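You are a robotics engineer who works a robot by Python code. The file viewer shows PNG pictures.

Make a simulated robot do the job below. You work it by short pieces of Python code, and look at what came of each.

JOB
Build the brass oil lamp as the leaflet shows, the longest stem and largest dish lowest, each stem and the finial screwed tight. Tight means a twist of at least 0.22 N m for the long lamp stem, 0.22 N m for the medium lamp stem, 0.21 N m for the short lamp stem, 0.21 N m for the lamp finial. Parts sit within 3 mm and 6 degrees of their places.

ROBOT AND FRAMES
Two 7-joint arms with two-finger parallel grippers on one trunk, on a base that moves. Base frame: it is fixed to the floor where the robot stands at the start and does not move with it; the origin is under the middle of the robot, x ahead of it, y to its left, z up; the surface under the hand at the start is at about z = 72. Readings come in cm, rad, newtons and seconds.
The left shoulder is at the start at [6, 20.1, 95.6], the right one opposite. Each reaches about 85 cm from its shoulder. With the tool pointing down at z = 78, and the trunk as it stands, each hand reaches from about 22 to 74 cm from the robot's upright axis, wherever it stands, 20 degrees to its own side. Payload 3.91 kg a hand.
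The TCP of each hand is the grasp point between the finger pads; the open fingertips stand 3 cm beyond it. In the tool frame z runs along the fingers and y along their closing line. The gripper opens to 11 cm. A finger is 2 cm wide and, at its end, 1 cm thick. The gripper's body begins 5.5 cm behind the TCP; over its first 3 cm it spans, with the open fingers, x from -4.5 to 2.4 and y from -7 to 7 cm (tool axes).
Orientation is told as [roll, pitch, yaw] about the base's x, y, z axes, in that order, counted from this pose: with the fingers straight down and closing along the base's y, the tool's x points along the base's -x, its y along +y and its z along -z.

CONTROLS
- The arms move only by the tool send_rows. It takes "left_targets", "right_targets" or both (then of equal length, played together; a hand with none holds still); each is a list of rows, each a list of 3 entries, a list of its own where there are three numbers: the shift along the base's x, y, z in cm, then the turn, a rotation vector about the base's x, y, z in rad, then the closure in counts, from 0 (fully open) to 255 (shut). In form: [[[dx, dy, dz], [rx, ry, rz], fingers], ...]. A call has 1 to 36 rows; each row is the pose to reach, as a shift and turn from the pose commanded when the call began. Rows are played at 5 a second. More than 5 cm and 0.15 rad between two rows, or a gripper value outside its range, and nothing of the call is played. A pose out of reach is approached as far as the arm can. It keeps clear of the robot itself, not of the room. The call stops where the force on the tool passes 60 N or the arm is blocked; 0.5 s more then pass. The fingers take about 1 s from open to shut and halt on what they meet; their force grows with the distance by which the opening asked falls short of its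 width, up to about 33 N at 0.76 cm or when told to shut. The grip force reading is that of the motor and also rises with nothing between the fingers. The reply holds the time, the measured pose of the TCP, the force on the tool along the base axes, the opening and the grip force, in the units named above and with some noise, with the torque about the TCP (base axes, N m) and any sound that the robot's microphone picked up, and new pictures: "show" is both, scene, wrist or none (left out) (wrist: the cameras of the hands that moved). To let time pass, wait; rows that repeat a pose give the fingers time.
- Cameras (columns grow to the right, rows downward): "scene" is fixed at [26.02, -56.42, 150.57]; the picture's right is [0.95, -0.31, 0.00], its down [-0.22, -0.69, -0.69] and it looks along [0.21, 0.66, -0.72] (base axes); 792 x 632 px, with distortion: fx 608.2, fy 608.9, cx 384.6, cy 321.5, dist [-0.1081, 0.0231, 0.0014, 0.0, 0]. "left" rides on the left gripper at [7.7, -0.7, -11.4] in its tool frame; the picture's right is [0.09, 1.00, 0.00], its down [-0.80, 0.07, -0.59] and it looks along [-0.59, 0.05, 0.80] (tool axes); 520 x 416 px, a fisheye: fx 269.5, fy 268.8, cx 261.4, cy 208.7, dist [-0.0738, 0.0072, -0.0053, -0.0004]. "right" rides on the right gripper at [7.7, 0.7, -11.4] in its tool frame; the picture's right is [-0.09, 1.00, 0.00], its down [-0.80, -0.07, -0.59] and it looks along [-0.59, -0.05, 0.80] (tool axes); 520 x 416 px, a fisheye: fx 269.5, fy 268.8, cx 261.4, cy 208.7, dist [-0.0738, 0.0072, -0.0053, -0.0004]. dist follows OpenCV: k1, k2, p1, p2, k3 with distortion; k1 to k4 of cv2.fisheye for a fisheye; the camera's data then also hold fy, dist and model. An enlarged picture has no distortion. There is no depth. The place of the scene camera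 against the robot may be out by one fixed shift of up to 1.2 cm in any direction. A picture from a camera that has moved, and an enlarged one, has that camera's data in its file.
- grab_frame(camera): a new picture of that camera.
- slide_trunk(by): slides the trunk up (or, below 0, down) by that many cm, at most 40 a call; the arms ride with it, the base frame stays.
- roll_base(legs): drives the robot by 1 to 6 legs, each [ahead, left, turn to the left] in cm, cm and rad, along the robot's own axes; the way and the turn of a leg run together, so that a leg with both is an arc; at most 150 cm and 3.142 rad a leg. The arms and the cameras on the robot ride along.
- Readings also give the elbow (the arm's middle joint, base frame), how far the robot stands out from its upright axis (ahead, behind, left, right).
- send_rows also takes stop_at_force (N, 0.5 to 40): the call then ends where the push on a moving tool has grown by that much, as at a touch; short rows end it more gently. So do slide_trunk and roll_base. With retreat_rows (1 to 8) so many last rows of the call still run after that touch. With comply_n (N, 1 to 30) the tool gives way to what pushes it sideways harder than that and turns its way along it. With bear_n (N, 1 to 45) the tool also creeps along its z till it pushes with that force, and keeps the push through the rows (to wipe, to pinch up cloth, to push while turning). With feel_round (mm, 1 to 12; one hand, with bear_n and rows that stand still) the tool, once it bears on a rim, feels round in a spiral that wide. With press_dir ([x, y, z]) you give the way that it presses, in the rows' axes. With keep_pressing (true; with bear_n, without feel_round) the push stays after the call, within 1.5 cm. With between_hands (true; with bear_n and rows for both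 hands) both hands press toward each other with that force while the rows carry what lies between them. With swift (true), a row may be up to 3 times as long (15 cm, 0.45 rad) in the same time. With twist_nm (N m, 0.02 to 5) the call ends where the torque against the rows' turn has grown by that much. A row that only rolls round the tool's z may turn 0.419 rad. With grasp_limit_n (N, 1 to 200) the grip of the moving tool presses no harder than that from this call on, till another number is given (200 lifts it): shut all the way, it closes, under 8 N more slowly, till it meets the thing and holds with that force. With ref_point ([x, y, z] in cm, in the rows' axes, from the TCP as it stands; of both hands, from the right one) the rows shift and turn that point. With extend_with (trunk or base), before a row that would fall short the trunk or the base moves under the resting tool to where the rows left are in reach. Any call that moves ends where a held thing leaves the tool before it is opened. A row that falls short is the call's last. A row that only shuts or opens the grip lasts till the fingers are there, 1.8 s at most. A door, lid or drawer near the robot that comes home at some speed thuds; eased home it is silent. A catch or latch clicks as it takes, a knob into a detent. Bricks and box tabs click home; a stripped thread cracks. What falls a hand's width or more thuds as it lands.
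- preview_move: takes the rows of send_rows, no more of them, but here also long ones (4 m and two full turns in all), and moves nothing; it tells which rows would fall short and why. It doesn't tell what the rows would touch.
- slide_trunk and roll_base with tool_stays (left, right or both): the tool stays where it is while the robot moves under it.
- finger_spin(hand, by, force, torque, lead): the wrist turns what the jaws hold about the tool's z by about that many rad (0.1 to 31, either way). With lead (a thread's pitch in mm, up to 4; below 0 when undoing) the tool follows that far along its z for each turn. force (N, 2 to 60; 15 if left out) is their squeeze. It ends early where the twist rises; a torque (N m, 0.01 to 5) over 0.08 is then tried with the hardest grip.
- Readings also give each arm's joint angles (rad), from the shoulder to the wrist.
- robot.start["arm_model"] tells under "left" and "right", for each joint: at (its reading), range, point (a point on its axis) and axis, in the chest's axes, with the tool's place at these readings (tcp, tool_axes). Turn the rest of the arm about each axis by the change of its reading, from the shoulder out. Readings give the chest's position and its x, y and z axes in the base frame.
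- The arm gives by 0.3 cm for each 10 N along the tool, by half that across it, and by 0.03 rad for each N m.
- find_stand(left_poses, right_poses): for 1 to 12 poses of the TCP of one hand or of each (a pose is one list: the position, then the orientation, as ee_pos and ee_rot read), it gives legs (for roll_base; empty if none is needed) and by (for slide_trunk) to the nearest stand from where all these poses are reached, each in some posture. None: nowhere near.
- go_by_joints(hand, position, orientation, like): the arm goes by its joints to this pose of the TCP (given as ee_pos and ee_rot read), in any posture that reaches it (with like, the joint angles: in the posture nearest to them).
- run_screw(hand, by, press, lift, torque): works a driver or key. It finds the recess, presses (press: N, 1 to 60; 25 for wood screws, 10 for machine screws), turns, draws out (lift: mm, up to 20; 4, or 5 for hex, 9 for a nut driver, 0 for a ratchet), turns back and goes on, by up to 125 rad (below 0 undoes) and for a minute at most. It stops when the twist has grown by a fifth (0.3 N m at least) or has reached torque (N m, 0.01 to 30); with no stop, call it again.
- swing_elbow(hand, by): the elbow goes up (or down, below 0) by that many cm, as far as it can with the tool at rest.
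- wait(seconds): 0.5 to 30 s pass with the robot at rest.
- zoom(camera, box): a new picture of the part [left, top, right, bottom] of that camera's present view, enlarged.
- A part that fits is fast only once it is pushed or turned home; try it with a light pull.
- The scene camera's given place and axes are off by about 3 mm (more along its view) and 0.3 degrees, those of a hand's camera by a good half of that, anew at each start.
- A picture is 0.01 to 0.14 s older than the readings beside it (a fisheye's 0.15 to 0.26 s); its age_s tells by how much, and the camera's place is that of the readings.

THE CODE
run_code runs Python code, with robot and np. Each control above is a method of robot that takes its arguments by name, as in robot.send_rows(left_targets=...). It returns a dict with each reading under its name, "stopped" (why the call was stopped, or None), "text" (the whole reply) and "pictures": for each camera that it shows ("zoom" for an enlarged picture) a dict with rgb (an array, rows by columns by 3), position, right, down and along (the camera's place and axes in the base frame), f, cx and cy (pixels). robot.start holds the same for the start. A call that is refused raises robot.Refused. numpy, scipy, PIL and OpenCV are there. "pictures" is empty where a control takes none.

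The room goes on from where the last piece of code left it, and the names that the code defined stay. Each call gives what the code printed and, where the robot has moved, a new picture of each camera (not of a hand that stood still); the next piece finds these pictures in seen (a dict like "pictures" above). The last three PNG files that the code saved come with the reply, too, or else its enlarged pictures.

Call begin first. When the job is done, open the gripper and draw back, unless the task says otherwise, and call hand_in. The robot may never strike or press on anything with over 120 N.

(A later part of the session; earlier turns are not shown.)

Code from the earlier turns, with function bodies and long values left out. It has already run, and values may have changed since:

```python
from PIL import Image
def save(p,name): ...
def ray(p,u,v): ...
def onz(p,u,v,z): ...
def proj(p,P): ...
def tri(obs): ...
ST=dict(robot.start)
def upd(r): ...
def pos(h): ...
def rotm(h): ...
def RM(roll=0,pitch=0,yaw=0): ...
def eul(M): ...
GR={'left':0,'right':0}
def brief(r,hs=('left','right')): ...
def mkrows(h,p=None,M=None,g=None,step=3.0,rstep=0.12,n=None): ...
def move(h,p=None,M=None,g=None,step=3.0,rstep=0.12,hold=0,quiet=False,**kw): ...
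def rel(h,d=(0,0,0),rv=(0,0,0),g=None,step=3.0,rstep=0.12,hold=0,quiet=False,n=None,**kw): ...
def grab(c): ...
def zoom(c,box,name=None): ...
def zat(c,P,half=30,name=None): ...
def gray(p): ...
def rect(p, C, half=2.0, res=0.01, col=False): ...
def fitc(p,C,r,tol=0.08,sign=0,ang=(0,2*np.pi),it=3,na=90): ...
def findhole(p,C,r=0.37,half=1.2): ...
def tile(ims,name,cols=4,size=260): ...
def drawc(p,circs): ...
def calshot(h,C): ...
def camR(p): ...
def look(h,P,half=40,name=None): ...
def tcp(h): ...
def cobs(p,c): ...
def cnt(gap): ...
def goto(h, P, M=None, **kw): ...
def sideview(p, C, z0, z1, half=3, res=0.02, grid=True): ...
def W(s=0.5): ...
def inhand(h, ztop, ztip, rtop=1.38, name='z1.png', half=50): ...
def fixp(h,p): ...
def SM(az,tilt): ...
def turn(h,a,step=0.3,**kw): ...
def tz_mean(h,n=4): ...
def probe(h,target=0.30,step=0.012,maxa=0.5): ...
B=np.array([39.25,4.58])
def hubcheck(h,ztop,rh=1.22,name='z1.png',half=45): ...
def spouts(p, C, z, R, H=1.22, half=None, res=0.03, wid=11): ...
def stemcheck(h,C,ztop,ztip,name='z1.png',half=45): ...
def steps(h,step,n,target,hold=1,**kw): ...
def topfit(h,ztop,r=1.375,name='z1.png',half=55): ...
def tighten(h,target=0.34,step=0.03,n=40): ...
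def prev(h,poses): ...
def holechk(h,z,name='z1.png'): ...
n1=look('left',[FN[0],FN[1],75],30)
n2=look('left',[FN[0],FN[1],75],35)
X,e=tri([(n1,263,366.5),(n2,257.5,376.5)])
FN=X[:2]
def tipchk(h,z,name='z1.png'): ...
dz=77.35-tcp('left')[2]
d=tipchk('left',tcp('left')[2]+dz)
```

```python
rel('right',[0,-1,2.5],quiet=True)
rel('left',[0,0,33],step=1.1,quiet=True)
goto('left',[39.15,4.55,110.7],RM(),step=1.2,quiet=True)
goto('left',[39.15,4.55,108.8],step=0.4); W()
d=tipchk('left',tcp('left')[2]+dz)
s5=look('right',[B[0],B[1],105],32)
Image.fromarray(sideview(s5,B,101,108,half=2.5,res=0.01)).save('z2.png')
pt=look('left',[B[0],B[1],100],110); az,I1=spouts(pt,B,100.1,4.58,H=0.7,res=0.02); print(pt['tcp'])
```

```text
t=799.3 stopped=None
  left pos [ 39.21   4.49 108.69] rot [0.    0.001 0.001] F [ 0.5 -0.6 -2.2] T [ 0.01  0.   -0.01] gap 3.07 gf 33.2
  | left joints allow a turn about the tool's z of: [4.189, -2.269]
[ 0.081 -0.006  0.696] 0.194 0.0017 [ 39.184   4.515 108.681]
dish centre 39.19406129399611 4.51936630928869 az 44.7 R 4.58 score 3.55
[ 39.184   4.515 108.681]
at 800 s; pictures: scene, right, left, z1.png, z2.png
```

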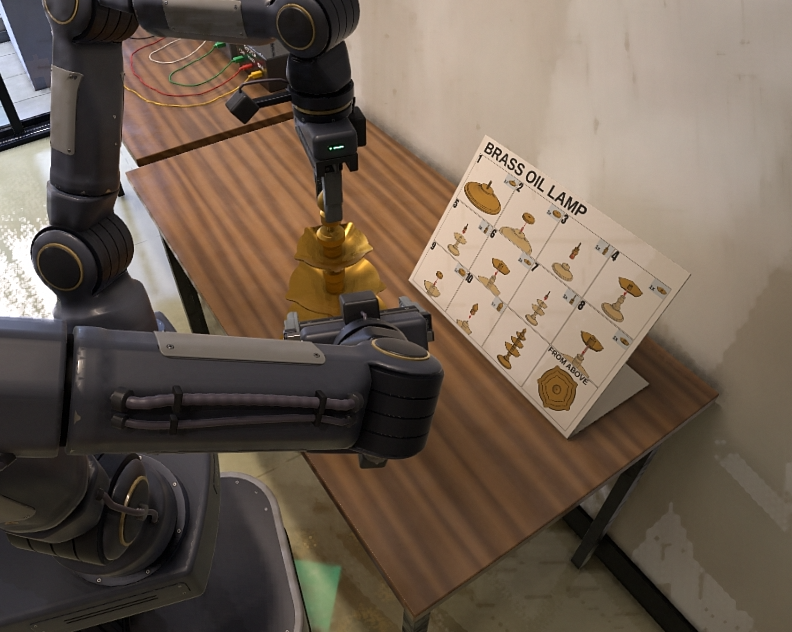

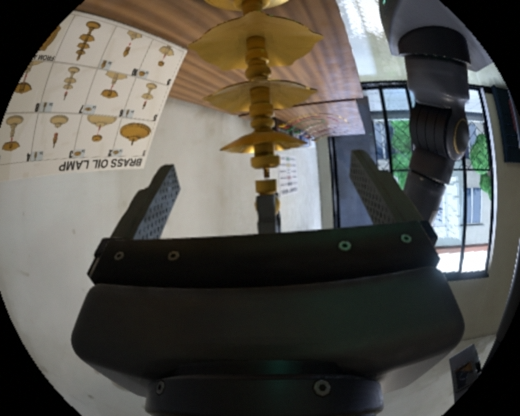

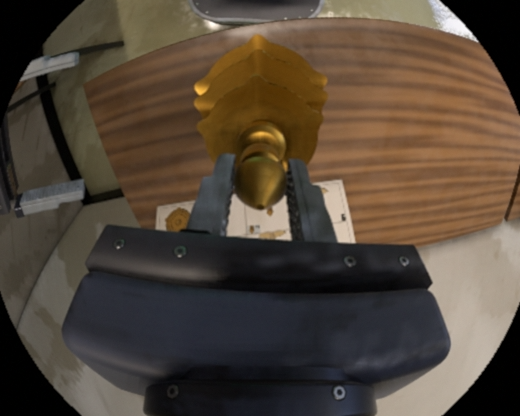

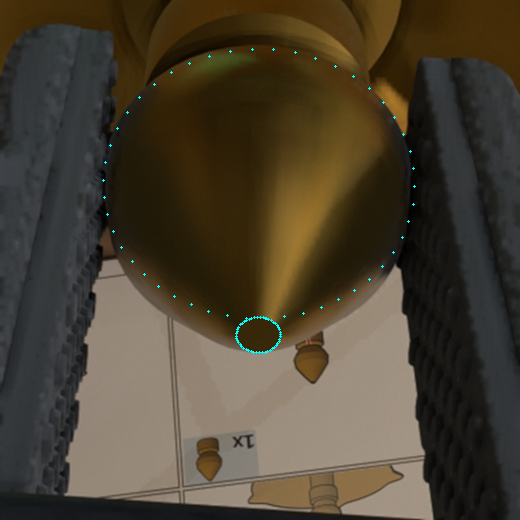

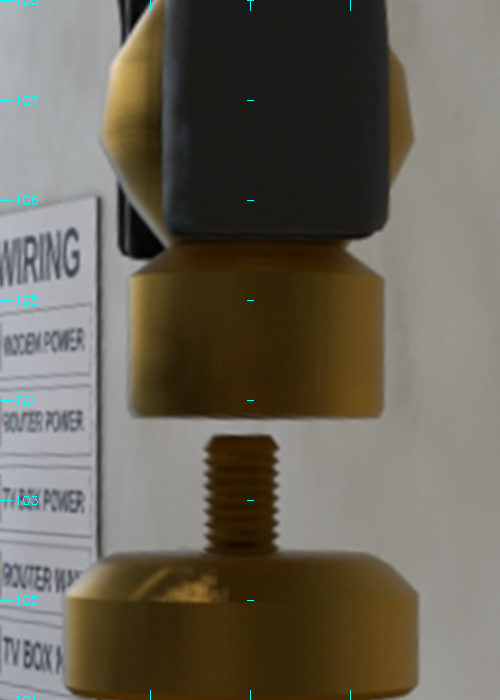

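```python
rel('left',[-0.13,0.0,0],quiet=True); W()
s6=look('right',[B[0],B[1],105],32)
r=rel('left',[0,0,-1.5],n=15,stop_at_force=4); W(); print(tcp('left'))
s7=look('right',[B[0],B[1],105],32)
if tcp('left')[2]<107.9:
    r=turn('left',1.4,step=0.1,bear_n=3,twist_nm=0.14); W()
    if np.linalg.norm(r['left_force'][:2])<3 and not r['stopped']:
        r=turn('left',1.0,step=0.1,bear_n=3,twist_nm=0.14); W()
s8=look('right',[B[0],B[1],105],32)
Image.fromarray(np.hstack([sideview(s,B,101,107,half=2.2,res=0.0125) for s in (s6,s7,s8)])).save('z2.png')
```

```text
t=802.8 stopped=stopped in row 7 (left hand): the force on the tool changed by as much as was asked; the commanded pose now lies on the row's line, as far along as the tool got
  left pos [ 39.07   4.45 108.22] rot [0.    0.001 0.001] F [ 0.3  0.3 -2.6] T [-0.03 -0.03 -0.01] gap 3.07 gf 33.1
  | left joints allow a turn about the tool's z of: [4.189, -2.269]
  | stopped in row 7 (left hand): the force on the tool changed by as much as was asked; the commanded pose now lies on the row's line, as far along as the tool got
[ 39.112   4.51  108.24 ]
at 803 s; pictures: scene, left, z2.png
```

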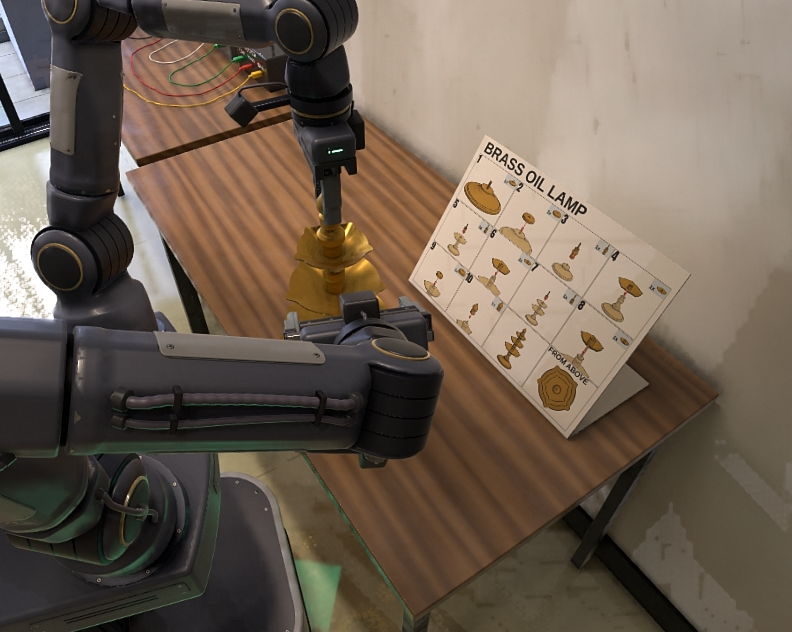

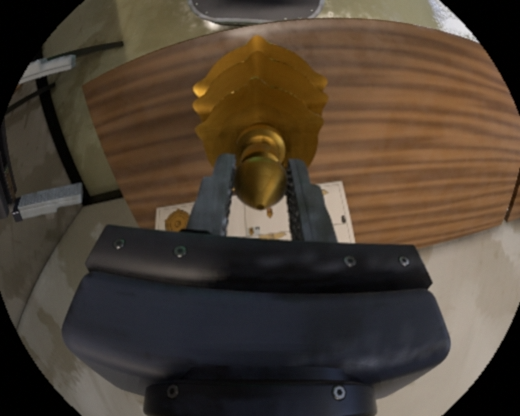

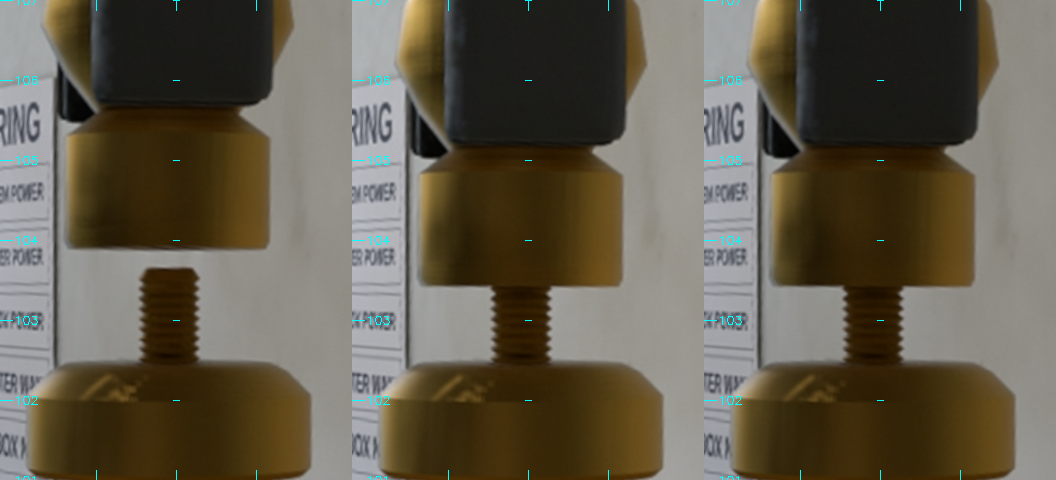

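```python
pt=look('left',[B[0],B[1],100],110); az,I1=spouts(pt,B,100.1,4.58,H=0.7,res=0.02); print(pt['tcp'])
r=W(1.0); print(r['left_mean force'] if 'left_mean force' in r else r['left_force'])
for i in range(3):
    r=rel('left',[0,0,-0.1],n=1,hold=4,quiet=True); print(r['left_ee_pos'],r['left_force'],r.get('left_mean force'),r['left_torque'])
    if r['left_force'][2]>4: break
s7=look('right',[B[0],B[1],105],32)
Image.fromarray(sideview(s7,B,101,107,half=2.2,res=0.01)).save('z2.png')
p=look('left',[B[0],B[1],103.5],40,'z1.png')
```

```text
dish centre 39.260575666565586 4.4855121114920955 az 44.8 R 4.57 score 3.82
[ 39.112   4.51  108.24 ]
[0.2, 0.57, -2.46]
[39.06, 4.45, 108.23] [0.8, 1.0, -2.6] [-0.16, 0.53, -1.88] [0.03, 0.0, -0.02]
[38.97, 4.46, 108.14] [0.1, 2.0, -0.7] [0.45, 2.11, -1.11] [0.13, 0.01, -0.02]
[39.04, 4.64, 108.14] [-0.6, 0.6, -1.8] [0.09, 1.19, -1.89] [0.02, 0.01, 0.01]
at 808 s; pictures: scene, z2.png, z1.png
```

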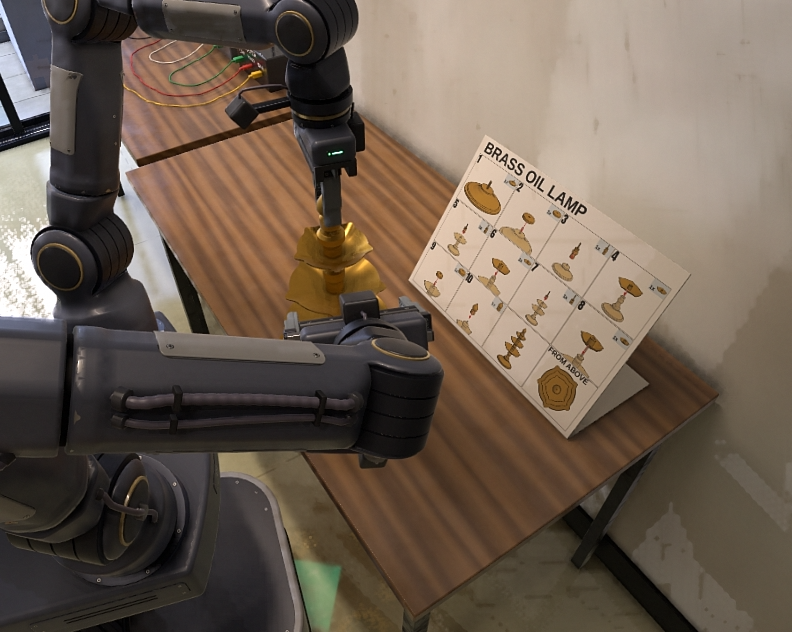

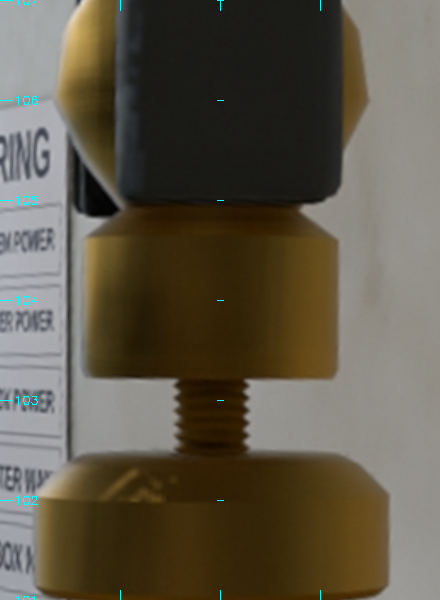

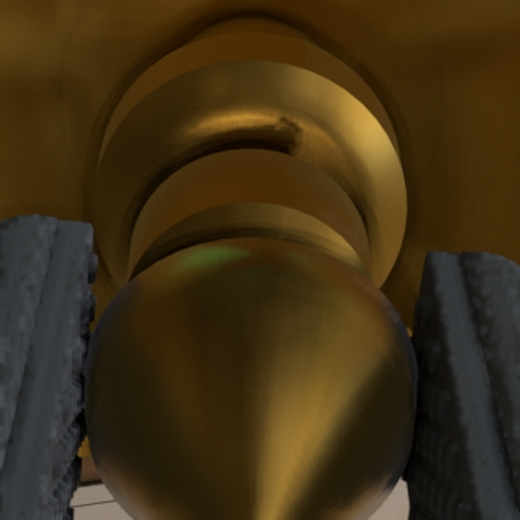

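```python
r=rel('left',[0,0.04,-0.7],n=7,stop_at_force=4); W(); print(tcp('left'))
s7=look('right',[B[0],B[1],105],32)
r=turn('left',1.2,step=0.1,bear_n=3,twist_nm=0.14); W()
if np.linalg.norm(r['left_force'][:2])<3 and not r['stopped']:
    r=turn('left',0.9,step=0.1,bear_n=3,twist_nm=0.14); W()
s8=look('right',[B[0],B[1],105],32)
Image.fromarray(np.hstack([sideview(s,B,101,107,half=2.2,res=0.01) for s in (s7,s8)])).save('z2.png')
```

```text
t=809.3 stopped=stopped in row 6 (left hand): the force on the tool changed by as much as was asked; the commanded pose now lies on the row's line, as far along as the tool got
  left pos [ 39.18   4.66 107.66] rot [0.002 0.001 0.   ] F [ 0.  -0.3 -0.5] T [ 0.1  -0.03 -0.01] gap 3.07 gf 32.9
  | left joints allow a turn about the tool's z of: [4.189, -2.269]
  | stopped in row 6 (left hand): the force on the tool changed by as much as was asked; the commanded pose now lies on the row's line, as far along as the tool got
[ 39.076   4.619 107.66 ]
t=812.6 stopped=None
  left pos [ 39.14   4.7  107.61] rot [ 0.002  0.004 -1.193] F [3.4 4.2 1.1] T [ 0.11 -0.1   0.02] gap 3.07 gf 33.5
  | left joints allow a turn about the tool's z of: [2.967, -3.491]
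at 813 s; pictures: scene, left, z2.png
```

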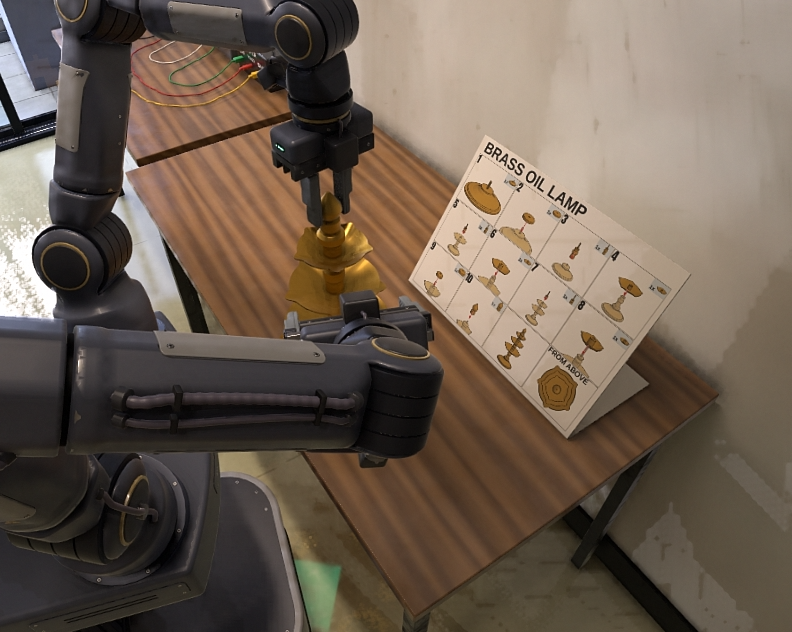

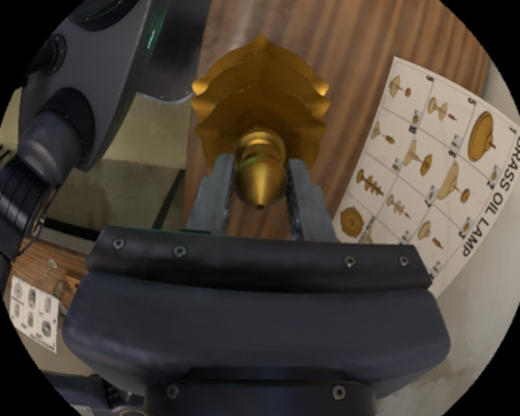

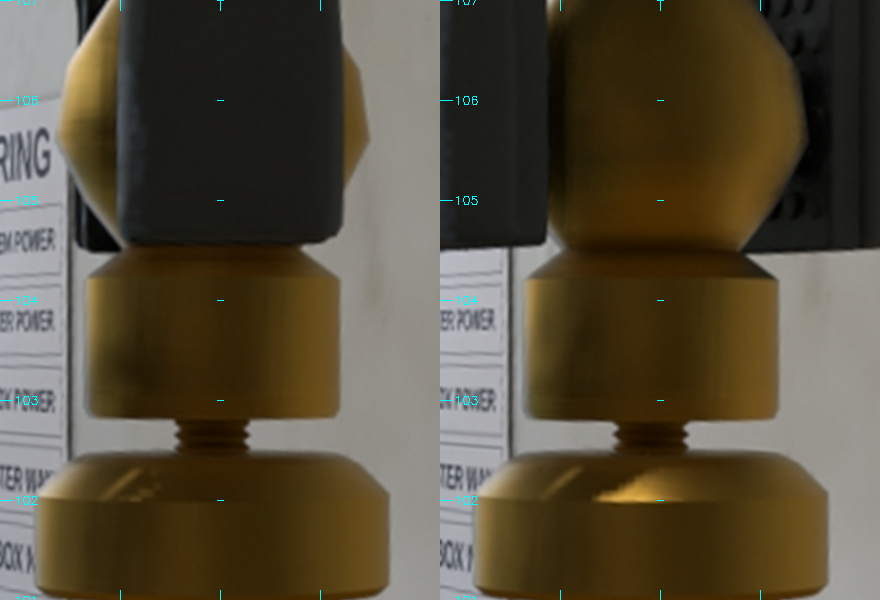

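```python
rel('left',[0.06,0.07,0],hold=1)
rel('left',g=cnt(4.8),hold=3,quiet=True); W()
d=tipchk('left',102.8+5.35+0.08)
move('left',None,RM(yaw=0.3),rstep=0.14,quiet=True); W()
d2=tipchk('left',102.8+5.35+0.08,'z2.png')
```

```text
t=813.6 stopped=None
  left pos [ 39.15   4.71 107.61] rot [ 0.001  0.002 -1.193] F [2.3 2.5 1.3] T [ 0.08 -0.13  0.07] gap 3.07 gf 32.9
  | left joints allow a turn about the tool's z of: [2.967, -3.491]
[ 0.026 -0.097  0.597] 0.196 0.0024 [ 39.186   4.656 107.633]
[ 0.171 -0.101  0.72 ] 0.196 0.002 [ 39.033   4.632 107.51 ]
at 819 s; pictures: scene, left, z1.png, z2.png
```

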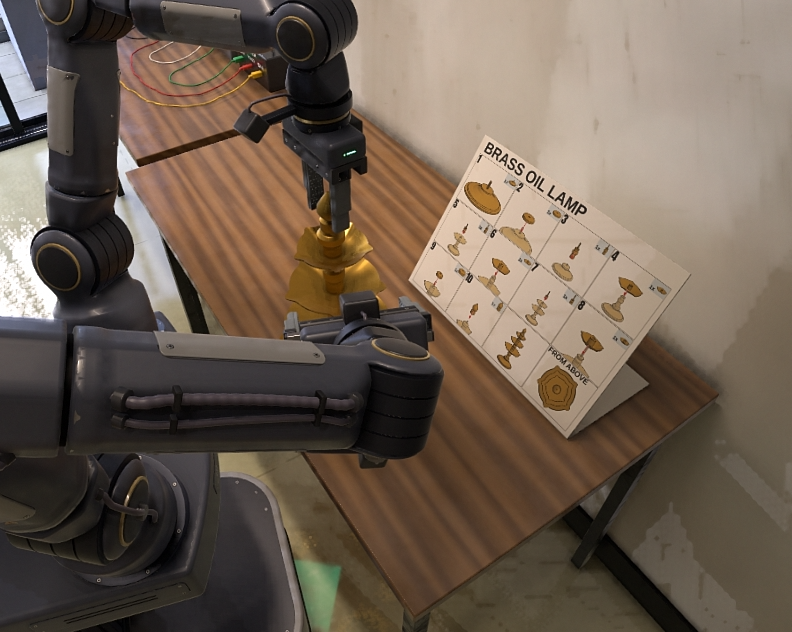

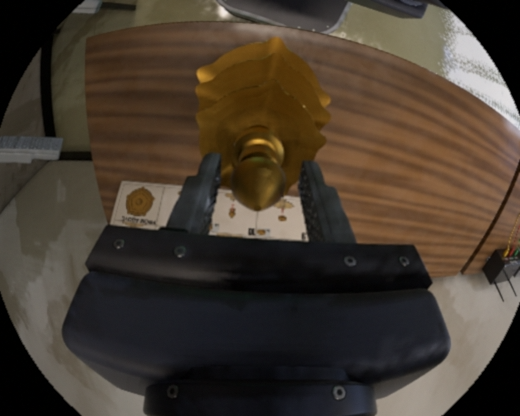

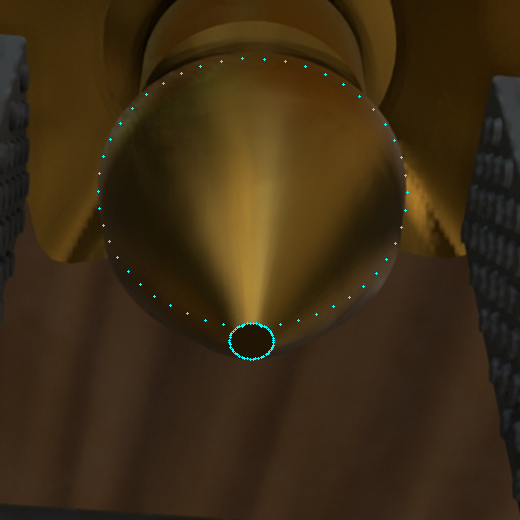

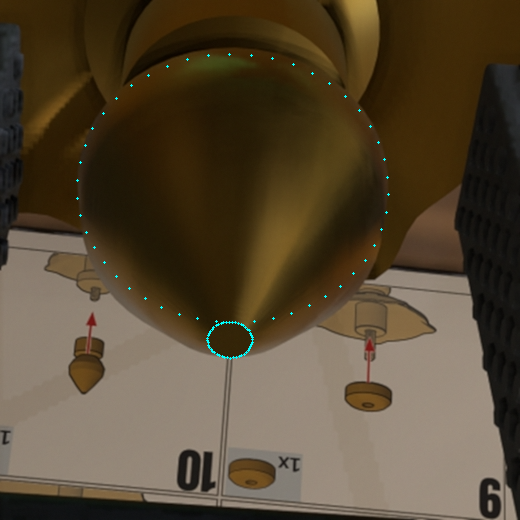

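```python
rel('left',[0.16,-0.09,0],quiet=True); W()
d2=tipchk('left',108.23,'z1.png')
if np.linalg.norm(d2[:2])>0.08:
    rel('left',[d2[0]*0.8,d2[1]*0.8,0],quiet=True); W(); d2=tipchk('left',108.23,'z1.png')
r=upd(robot.finger_spin(hand='left',by=14,lead=1.25,force=12)); brief(r,('left',)); W()
GR['left']=cnt(ST['left_finger_gap'])
move('left',None,RM(yaw=1.0),rstep=0.14); W()
s9=look('right',[B[0],B[1],105],40)
Image.fromarray(sideview(s9,B,101,109,half=2.5,res=0.0125)).save('z2.png')
d2=tipchk('left',107.95,'z1.png')
pt=look('left',[B[0],B[1],96],110)
az,I1=spouts(pt,B,100.1,4.58,H=0.7,res=0.02); az,I2=spouts(pt,B,93.7,6.15,H=1.0); az,I3=spouts(pt,B,86.1,7.7)
```

```text
[0.006 0.077 0.686] 0.196 0.0022 [ 39.313   4.526 107.544]
t=872.4 stopped=None
  left pos [ 39.19   4.41 107.39] rot [ 0.006  0.005 -1.145] F [-0.3 -0.5  0.2] T [ 0.   -0.01 -0.01] gap 4.81 gf 0.1
  | fingers rolled: 13.998
  | strokes: 6
t=876.5 stopped=None
  left pos [ 39.16   4.38 107.39] rot [ 0.003 -0.004  0.999] F [-0.1 -0.6  1.2] T [ 0.01 -0.04  0.02] gap 4.81 gf 0.0
  | left joints allow a turn about the tool's z of: [5.236, -1.396]
[0.029 0.024 0.58 ] 0.196 0.002 [ 39.162   4.391 107.37 ]
dish centre 39.27121418729005 4.289822618885169 az 45.0 R 4.59 score 3.47
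dish centre 39.17658357610419 4.398374646014161 az 43.1 R 6.17 score 3.94
dish centre 39.11694441570903 4.302115186755459 az 44.5 R 7.72 score 4.00
at 877 s; pictures: scene, left, z2.png, z1.png
```

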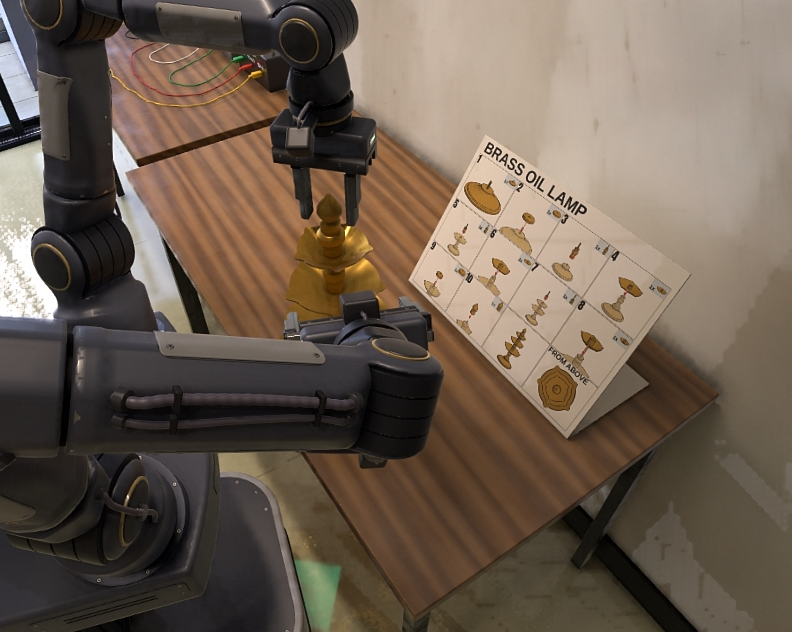

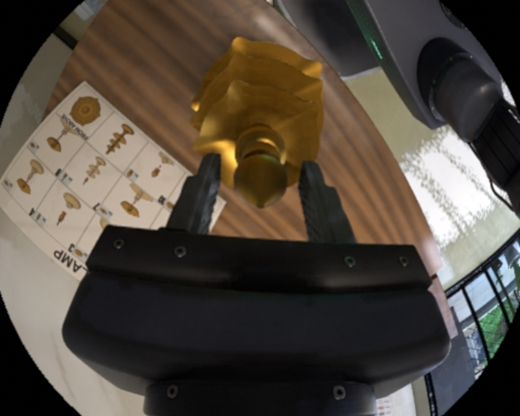

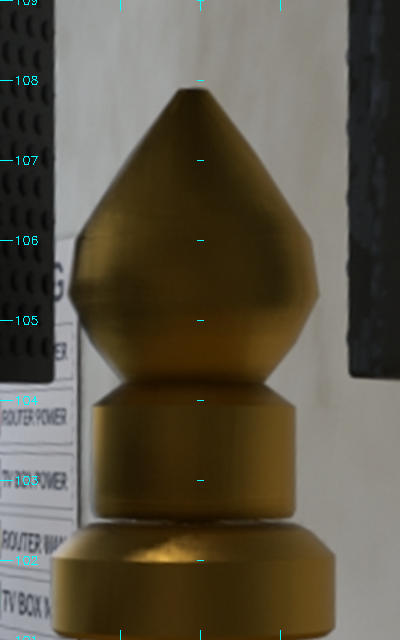

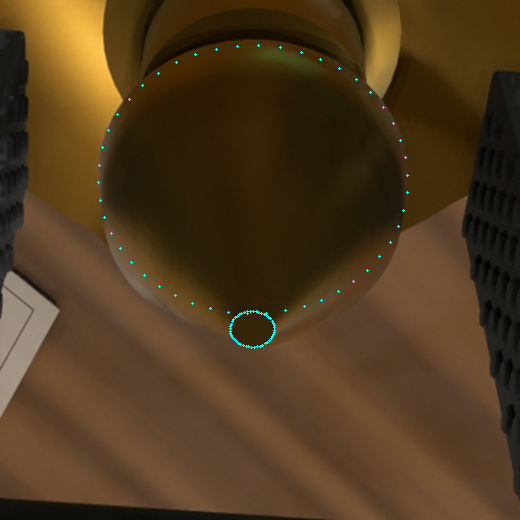

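```python
rel('left',[0.02,0.02,0],quiet=True)
rel('left',g=255,hold=3,grasp_limit_n=200)
for i in range(4):
    r=turn('left',0.88,step=0.04,bear_n=3,twist_nm=0.11)
    if r['stopped'] or np.linalg.norm(r['left_force'][:2])>4.5 or r['left_torque'][2]>0.08: break
```

```text
t=878.8 stopped=None
  left pos [ 39.22   4.45 107.39] rot [0.002 0.    0.997] F [-1.9  1.2  0.3] T [-0.02 -0.06  0.01] gap 3.07 gf 32.7
  | left joints allow a turn about the tool's z of: [5.236, -1.396]
t=883.7 stopped=None
  left pos [ 39.24   4.4  107.37] rot [ 0.001 -0.009  0.12 ] F [-2.2  0.   1.7] T [-0.02 -0.03  0.02] gap 3.07 gf 32.4
  | left joints allow a turn about the tool's z of: [4.014, -2.269]
t=888.5 stopped=None
  left pos [ 39.21   4.37 107.35] rot [ 0.    -0.009 -0.76 ] F [ 1.4 -2.9  4.1] T [-0.01 -0.01  0.04] gap 3.07 gf 33.4
  | left joints allow a turn about the tool's z of: [3.142, -3.142]
t=893.3 stopped=None
  left pos [ 39.29   4.52 107.3 ] rot [ 0.    -0.01  -1.642] F [-0.4 -3.7  3.8] T [-0.01  0.    0.03] gap 3.07 gf 32.8
  | left joints allow a turn about the tool's z of: [2.269, -4.014]
t=898.1 stopped=None
  left pos [ 39.26   4.54 107.28] rot [-0.003 -0.013 -2.515] F [-1.1 -2.9  2.5] T [-0.08  0.01  0.08] gap 3.07 gf 33.2
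  | left joints allow a turn about the tool's z of: [1.396, -4.887]
at 898 s; pictures: scene, left
```

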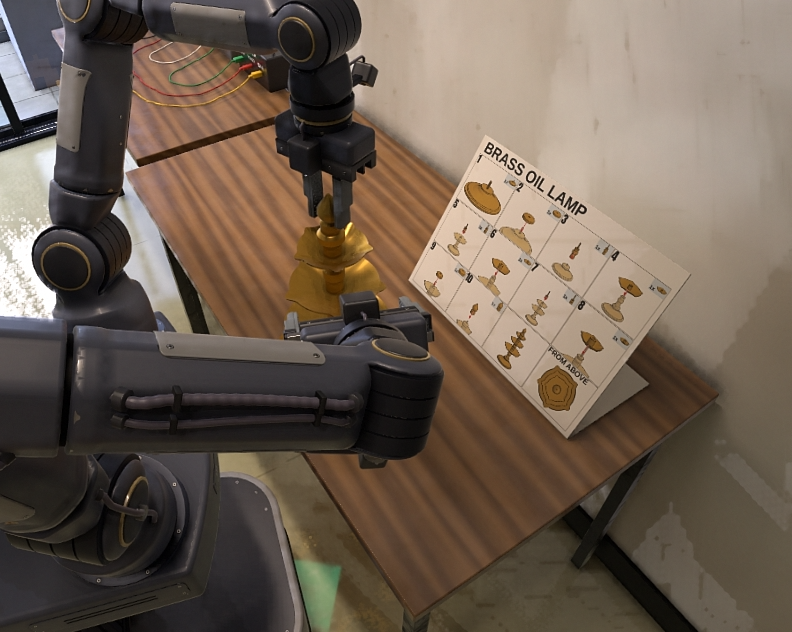

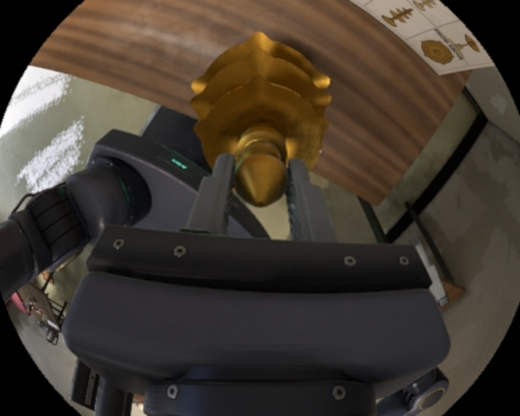

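```python
rel('left',g=cnt(4.8),hold=3,quiet=True)
move('left',None,RM(yaw=0.3),rstep=0.14,quiet=True); W()
d2=tipchk('left',107.88,'z1.png')
rel('left',[d2[0]*0.8,d2[1]*0.8,0],quiet=True)
rel('left',g=255,hold=3,grasp_limit_n=200)
tighten('left',target=0.31,step=0.03,n=36)
```

```text
[-0.035 -0.059  0.646] 0.197 0.0021 [ 39.272   4.679 107.234]
t=906.6 stopped=None
  left pos [ 39.21   4.6  107.39] rot [-0.001  0.007  0.295] F [-1.5  0.9  2.2] T [-0.05  0.01  0.03] gap 3.09 gf 33.1
  | left joints allow a turn about the tool's z of: [4.189, -2.094]
yaw 0.27 Tz 0.10 F [-1.1, 0.5, 2.6]  
yaw 0.24 Tz 0.06 F [-1.2, -0.2, 2.7]  
yaw 0.20 Tz 0.13 F [-1.8, 0.8, 2.3]  
yaw 0.18 Tz 0.16 F [-1.6, 0.5, 2.3]  
yaw 0.15 Tz 0.13 F [-2.4, 0.6, 2.8]  
yaw 0.12 Tz 0.14 F [-1.3, -0.1, 0.4]  
yaw 0.09 Tz 0.12 F [-1.2, 0.1, -0.2]  
yaw 0.06 Tz 0.13 F [-0.6, 1.1, -0.1]  
yaw 0.03 Tz 0.16 F [-1.3, 0.4, -0.2]  
yaw -0.01 Tz 0.17 F [-1.3, 1.1, -0.1]  
yaw -0.03 Tz 0.16 F [-0.7, 0.9, 1.6]  
yaw -0.06 Tz 0.17 F [-0.9, 1.0, 1.1]  
yaw -0.09 Tz 0.15 F [-1.4, 0.2, 2.2]  
yaw -0.12 Tz 0.20 F [-1.3, 1.1, 1.8]  
yaw -0.15 Tz 0.16 F [-0.4, 0.2, 1.9]  
yaw -0.18 Tz 0.18 F [-3.6, 0.7, 2.2]  
yaw -0.21 Tz 0.19 F [-0.7, 0.6, 2.0]  
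yaw -0.24 Tz 0.20 F [-1.6, 0.2, 0.0]  
yaw -0.27 Tz 0.19 F [-1.3, 0.1, 0.8]  
yaw -0.30 Tz 0.19 F [-0.4, 0.8, -0.1]  
yaw -0.33 Tz 0.23 F [-0.6, 0.8, 0.5]  
yaw -0.36 Tz 0.23 F [-2.6, 1.1, -1.0]  
yaw -0.38 Tz 0.20 F [-2.0, 0.5, -0.6]  
yaw -0.41 Tz 0.25 F [-1.3, 0.7, 1.8]  
yaw -0.44 Tz 0.30 F [-1.4, 1.2, -0.1]  
yaw -0.47 Tz 0.33 F [-1.8, 0.5, 1.6]  
yaw -0.50 Tz 0.31 F [-2.0, 0.5, 1.8]
at 921 s; pictures: scene, left, z1.png
```

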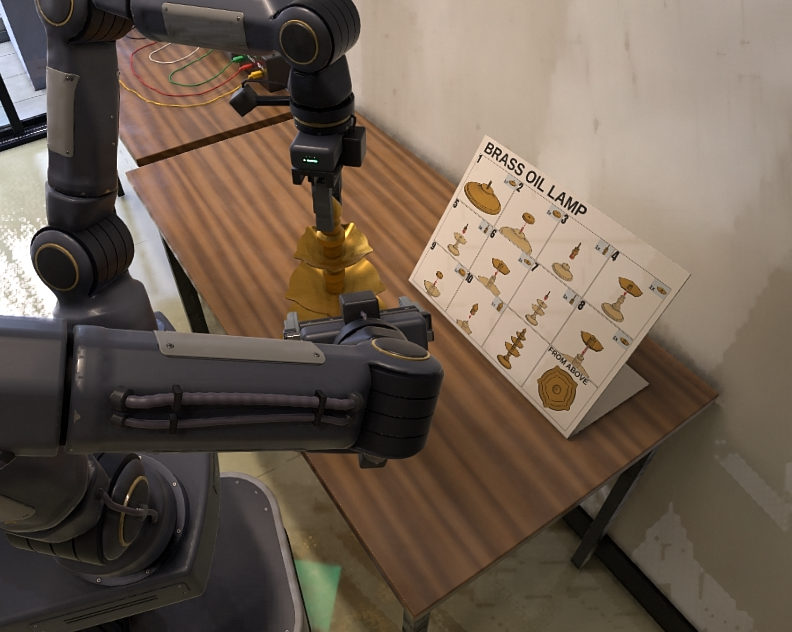

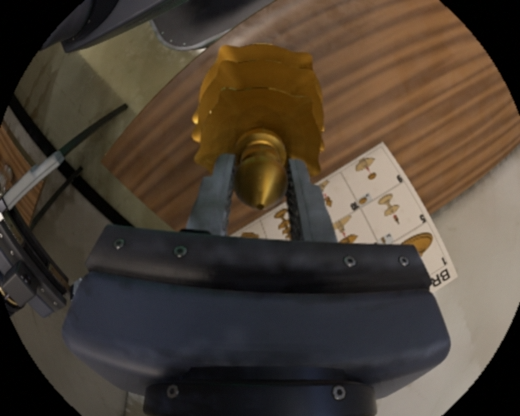

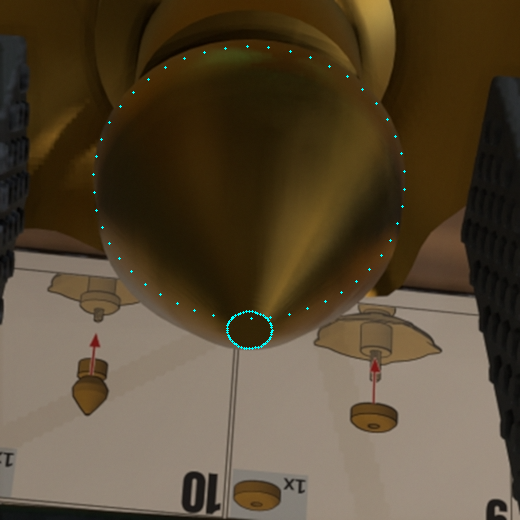

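```python
def allaz(h,name=None):
    pt=look(h,[B[0],B[1],96],110)
    a1,I1=spouts(pt,B,100.1,4.58,H=0.7,res=0.02); a2,I2=spouts(pt,B,93.7,6.15,H=1.0); a3,I3=spouts(pt,B,86.1,7.7)
    if name: tile([I1,I2,I3],name,cols=3,size=420)
    return a1,a2,a3
W(); allaz('left')
tighten('left',target=0.5,step=0.025,n=4)
W(); allaz('left')
```

```text
dish centre 39.29628231400271 4.496984319549286 az 42.5 R 4.61 score 3.31
dish centre 39.20545186374446 4.579870335695918 az 42.8 R 6.20 score 3.74
dish centre 39.09880380162711 4.595322988520583 az 43.4 R 7.75 score 3.40
yaw -0.53 Tz 0.34 F [-3.2, 1.5, 2.4]  
yaw -0.56 Tz 0.32 F [-1.0, 0.6, 3.0]  
yaw -0.58 Tz 0.34 F [-3.8, 0.8, -0.8]  
yaw -0.60 Tz 0.29 F [-2.0, 0.8, 0.4]  
dish centre 39.27872147514411 4.464831025388501 az 41.4 R 4.62 score 3.85
dish centre 39.17421634152816 4.561565499624385 az 42.2 R 6.20 score 3.81
dish centre 39.075791366384465 4.564273947270695 az 43.1 R 7.77 score 3.68
at 924 s; pictures: scene, left, 1088_zoom.png, 1095_zoom.png
```

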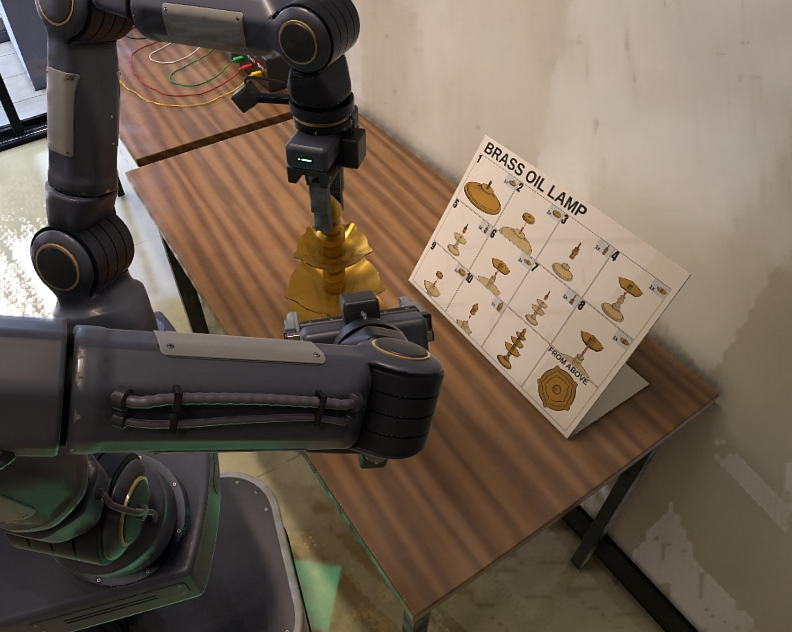

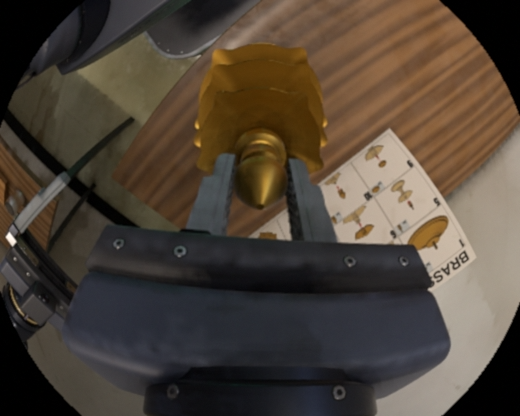

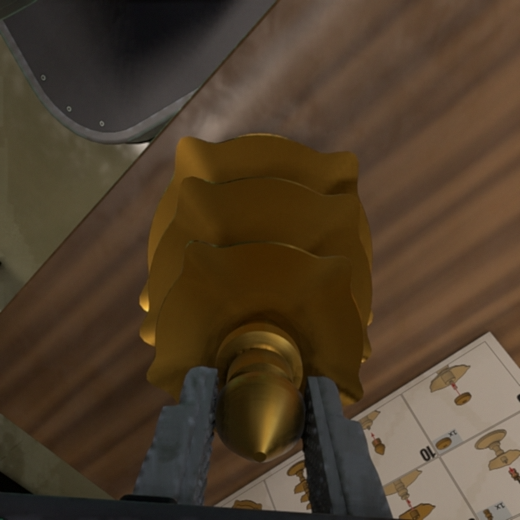

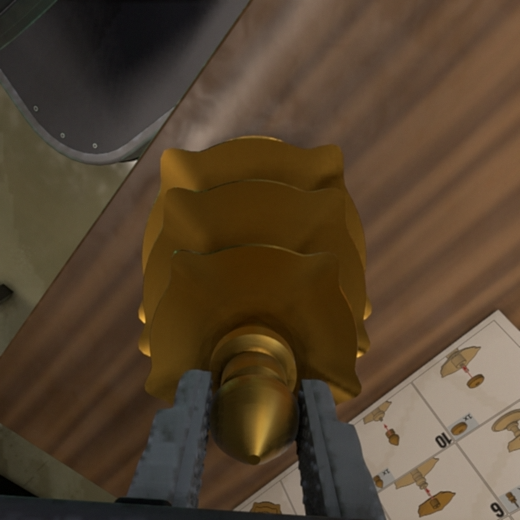

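```python
rel('left',rv=[0,0,0.008],n=1,quiet=True)
rel('left',g=cnt(6),hold=3,quiet=True)
rel('left',[0,0,6],step=1.5)
rows=mkrows('left',[45.5,5,114],RM(yaw=0)); print(robot.preview_move(left_targets=rows)['text'])
move('left',[45.5,5,114],RM(yaw=0),g=0,step=1.5,hold=2); W()
allaz('left','z1.png')
move('right',[36,-24,92],quiet=True); W()
s=look('right',[B[0],B[1],90],120)
Image.fromarray(sideview(s,[39.15,4.55],71,110,half=11,res=0.04)).save('z2.png'); print(s['position'])
```

```text
t=926.9 stopped=None
  left pos [ 39.19   4.64 113.2 ] rot [ 0.     0.007 -0.612] F [-0.8  0.6  1.1] T [ 0.02 -0.03 -0.02] gap 5.95 gf 0.1
  | left joints allow a turn about the tool's z of: [3.316, -2.967]
every row is in reach
t=928.6 stopped=None
  left pos [ 45.58   4.84 114.1 ] rot [-0.004 -0.002  0.005] F [ 0.  -0.3 -0.2] T [0.   0.02 0.03] gap 11.00 gf 0.1
  | left joints allow a turn about the tool's z of: [3.84, -2.618]
dish centre 39.37965167550599 4.380491626584357 az 41.4 R 4.63 score 4.41
dish centre 39.26686955894935 4.465098742248662 az 42.8 R 6.18 score 6.88
dish centre 39.60569578291315 4.541645590079157 az 42.6 R 7.66 score 6.03
[ 33.748 -37.335  90.973]
at 932 s; pictures: scene, right, left, z1.png, z2.png
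```

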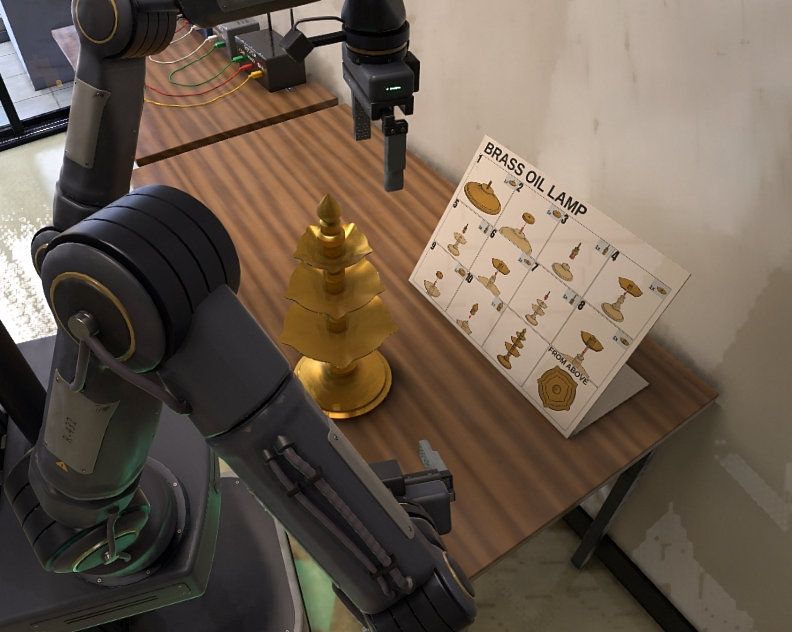

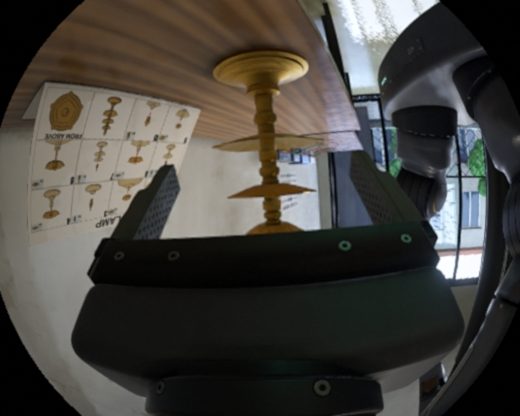

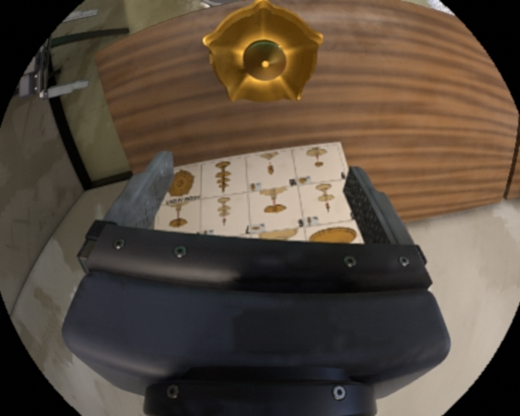

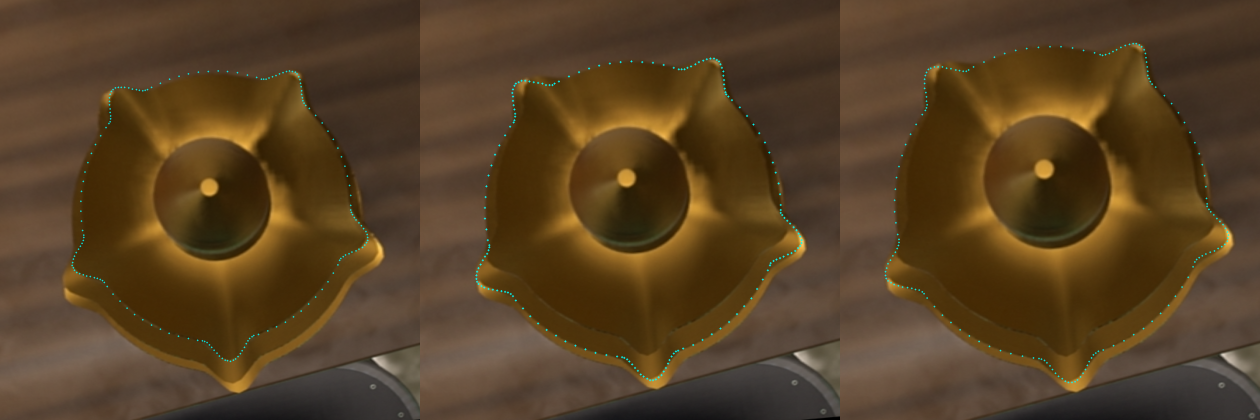

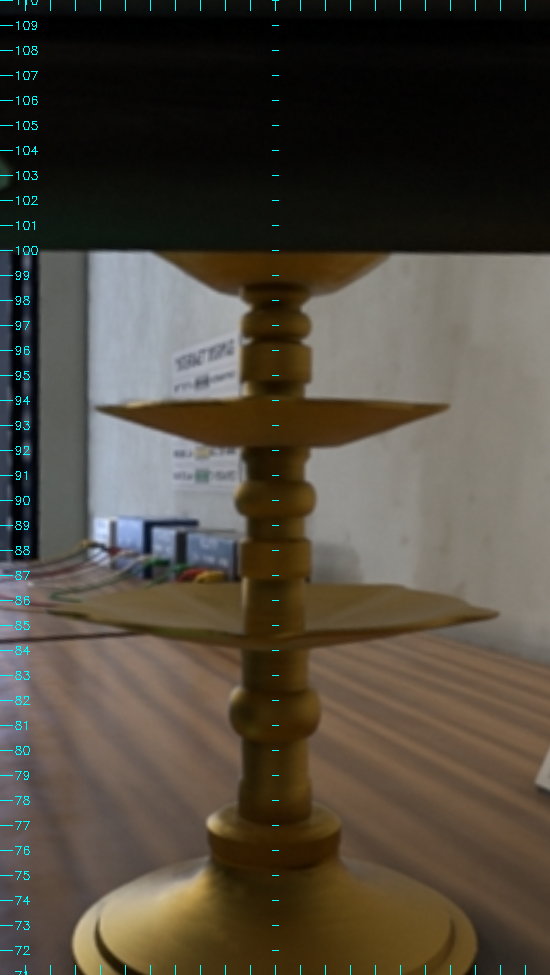

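```python
move('left',[36,38,108],quiet=True)
move('right',[36,-20,103],quiet=True); W()
s=look('right',[B[0],B[1],101],55)
Image.fromarray(sideview(s,[39.15,4.55],93,109,half=7,res=0.02)).save('z2.png')
move('right',[34,-26,104],RM(yaw=0.3),rstep=0.12); W(1.0)
zoom('scene',[250,170,450,430],'z1.png')
print(ST['left_finger_gap'],ST['right_finger_gap'],pos('left'),pos('right'))
```

```text
t=940.9 stopped=None
  right pos [ 34.13 -25.96 103.92] rot [0.    0.003 0.302] F [ 0.2  0.4 -0.2] T [-0.02  0.01 -0.01] gap 10.98 gf 0.1
  | right joints allow a turn about the tool's z of: [2.967, -2.967]
11.0 10.98 [ 36.01  38.03 107.91] [ 34.13 -25.96 103.91]
at 942 s; pictures: scene, right, left, z2.png, z1.png
```

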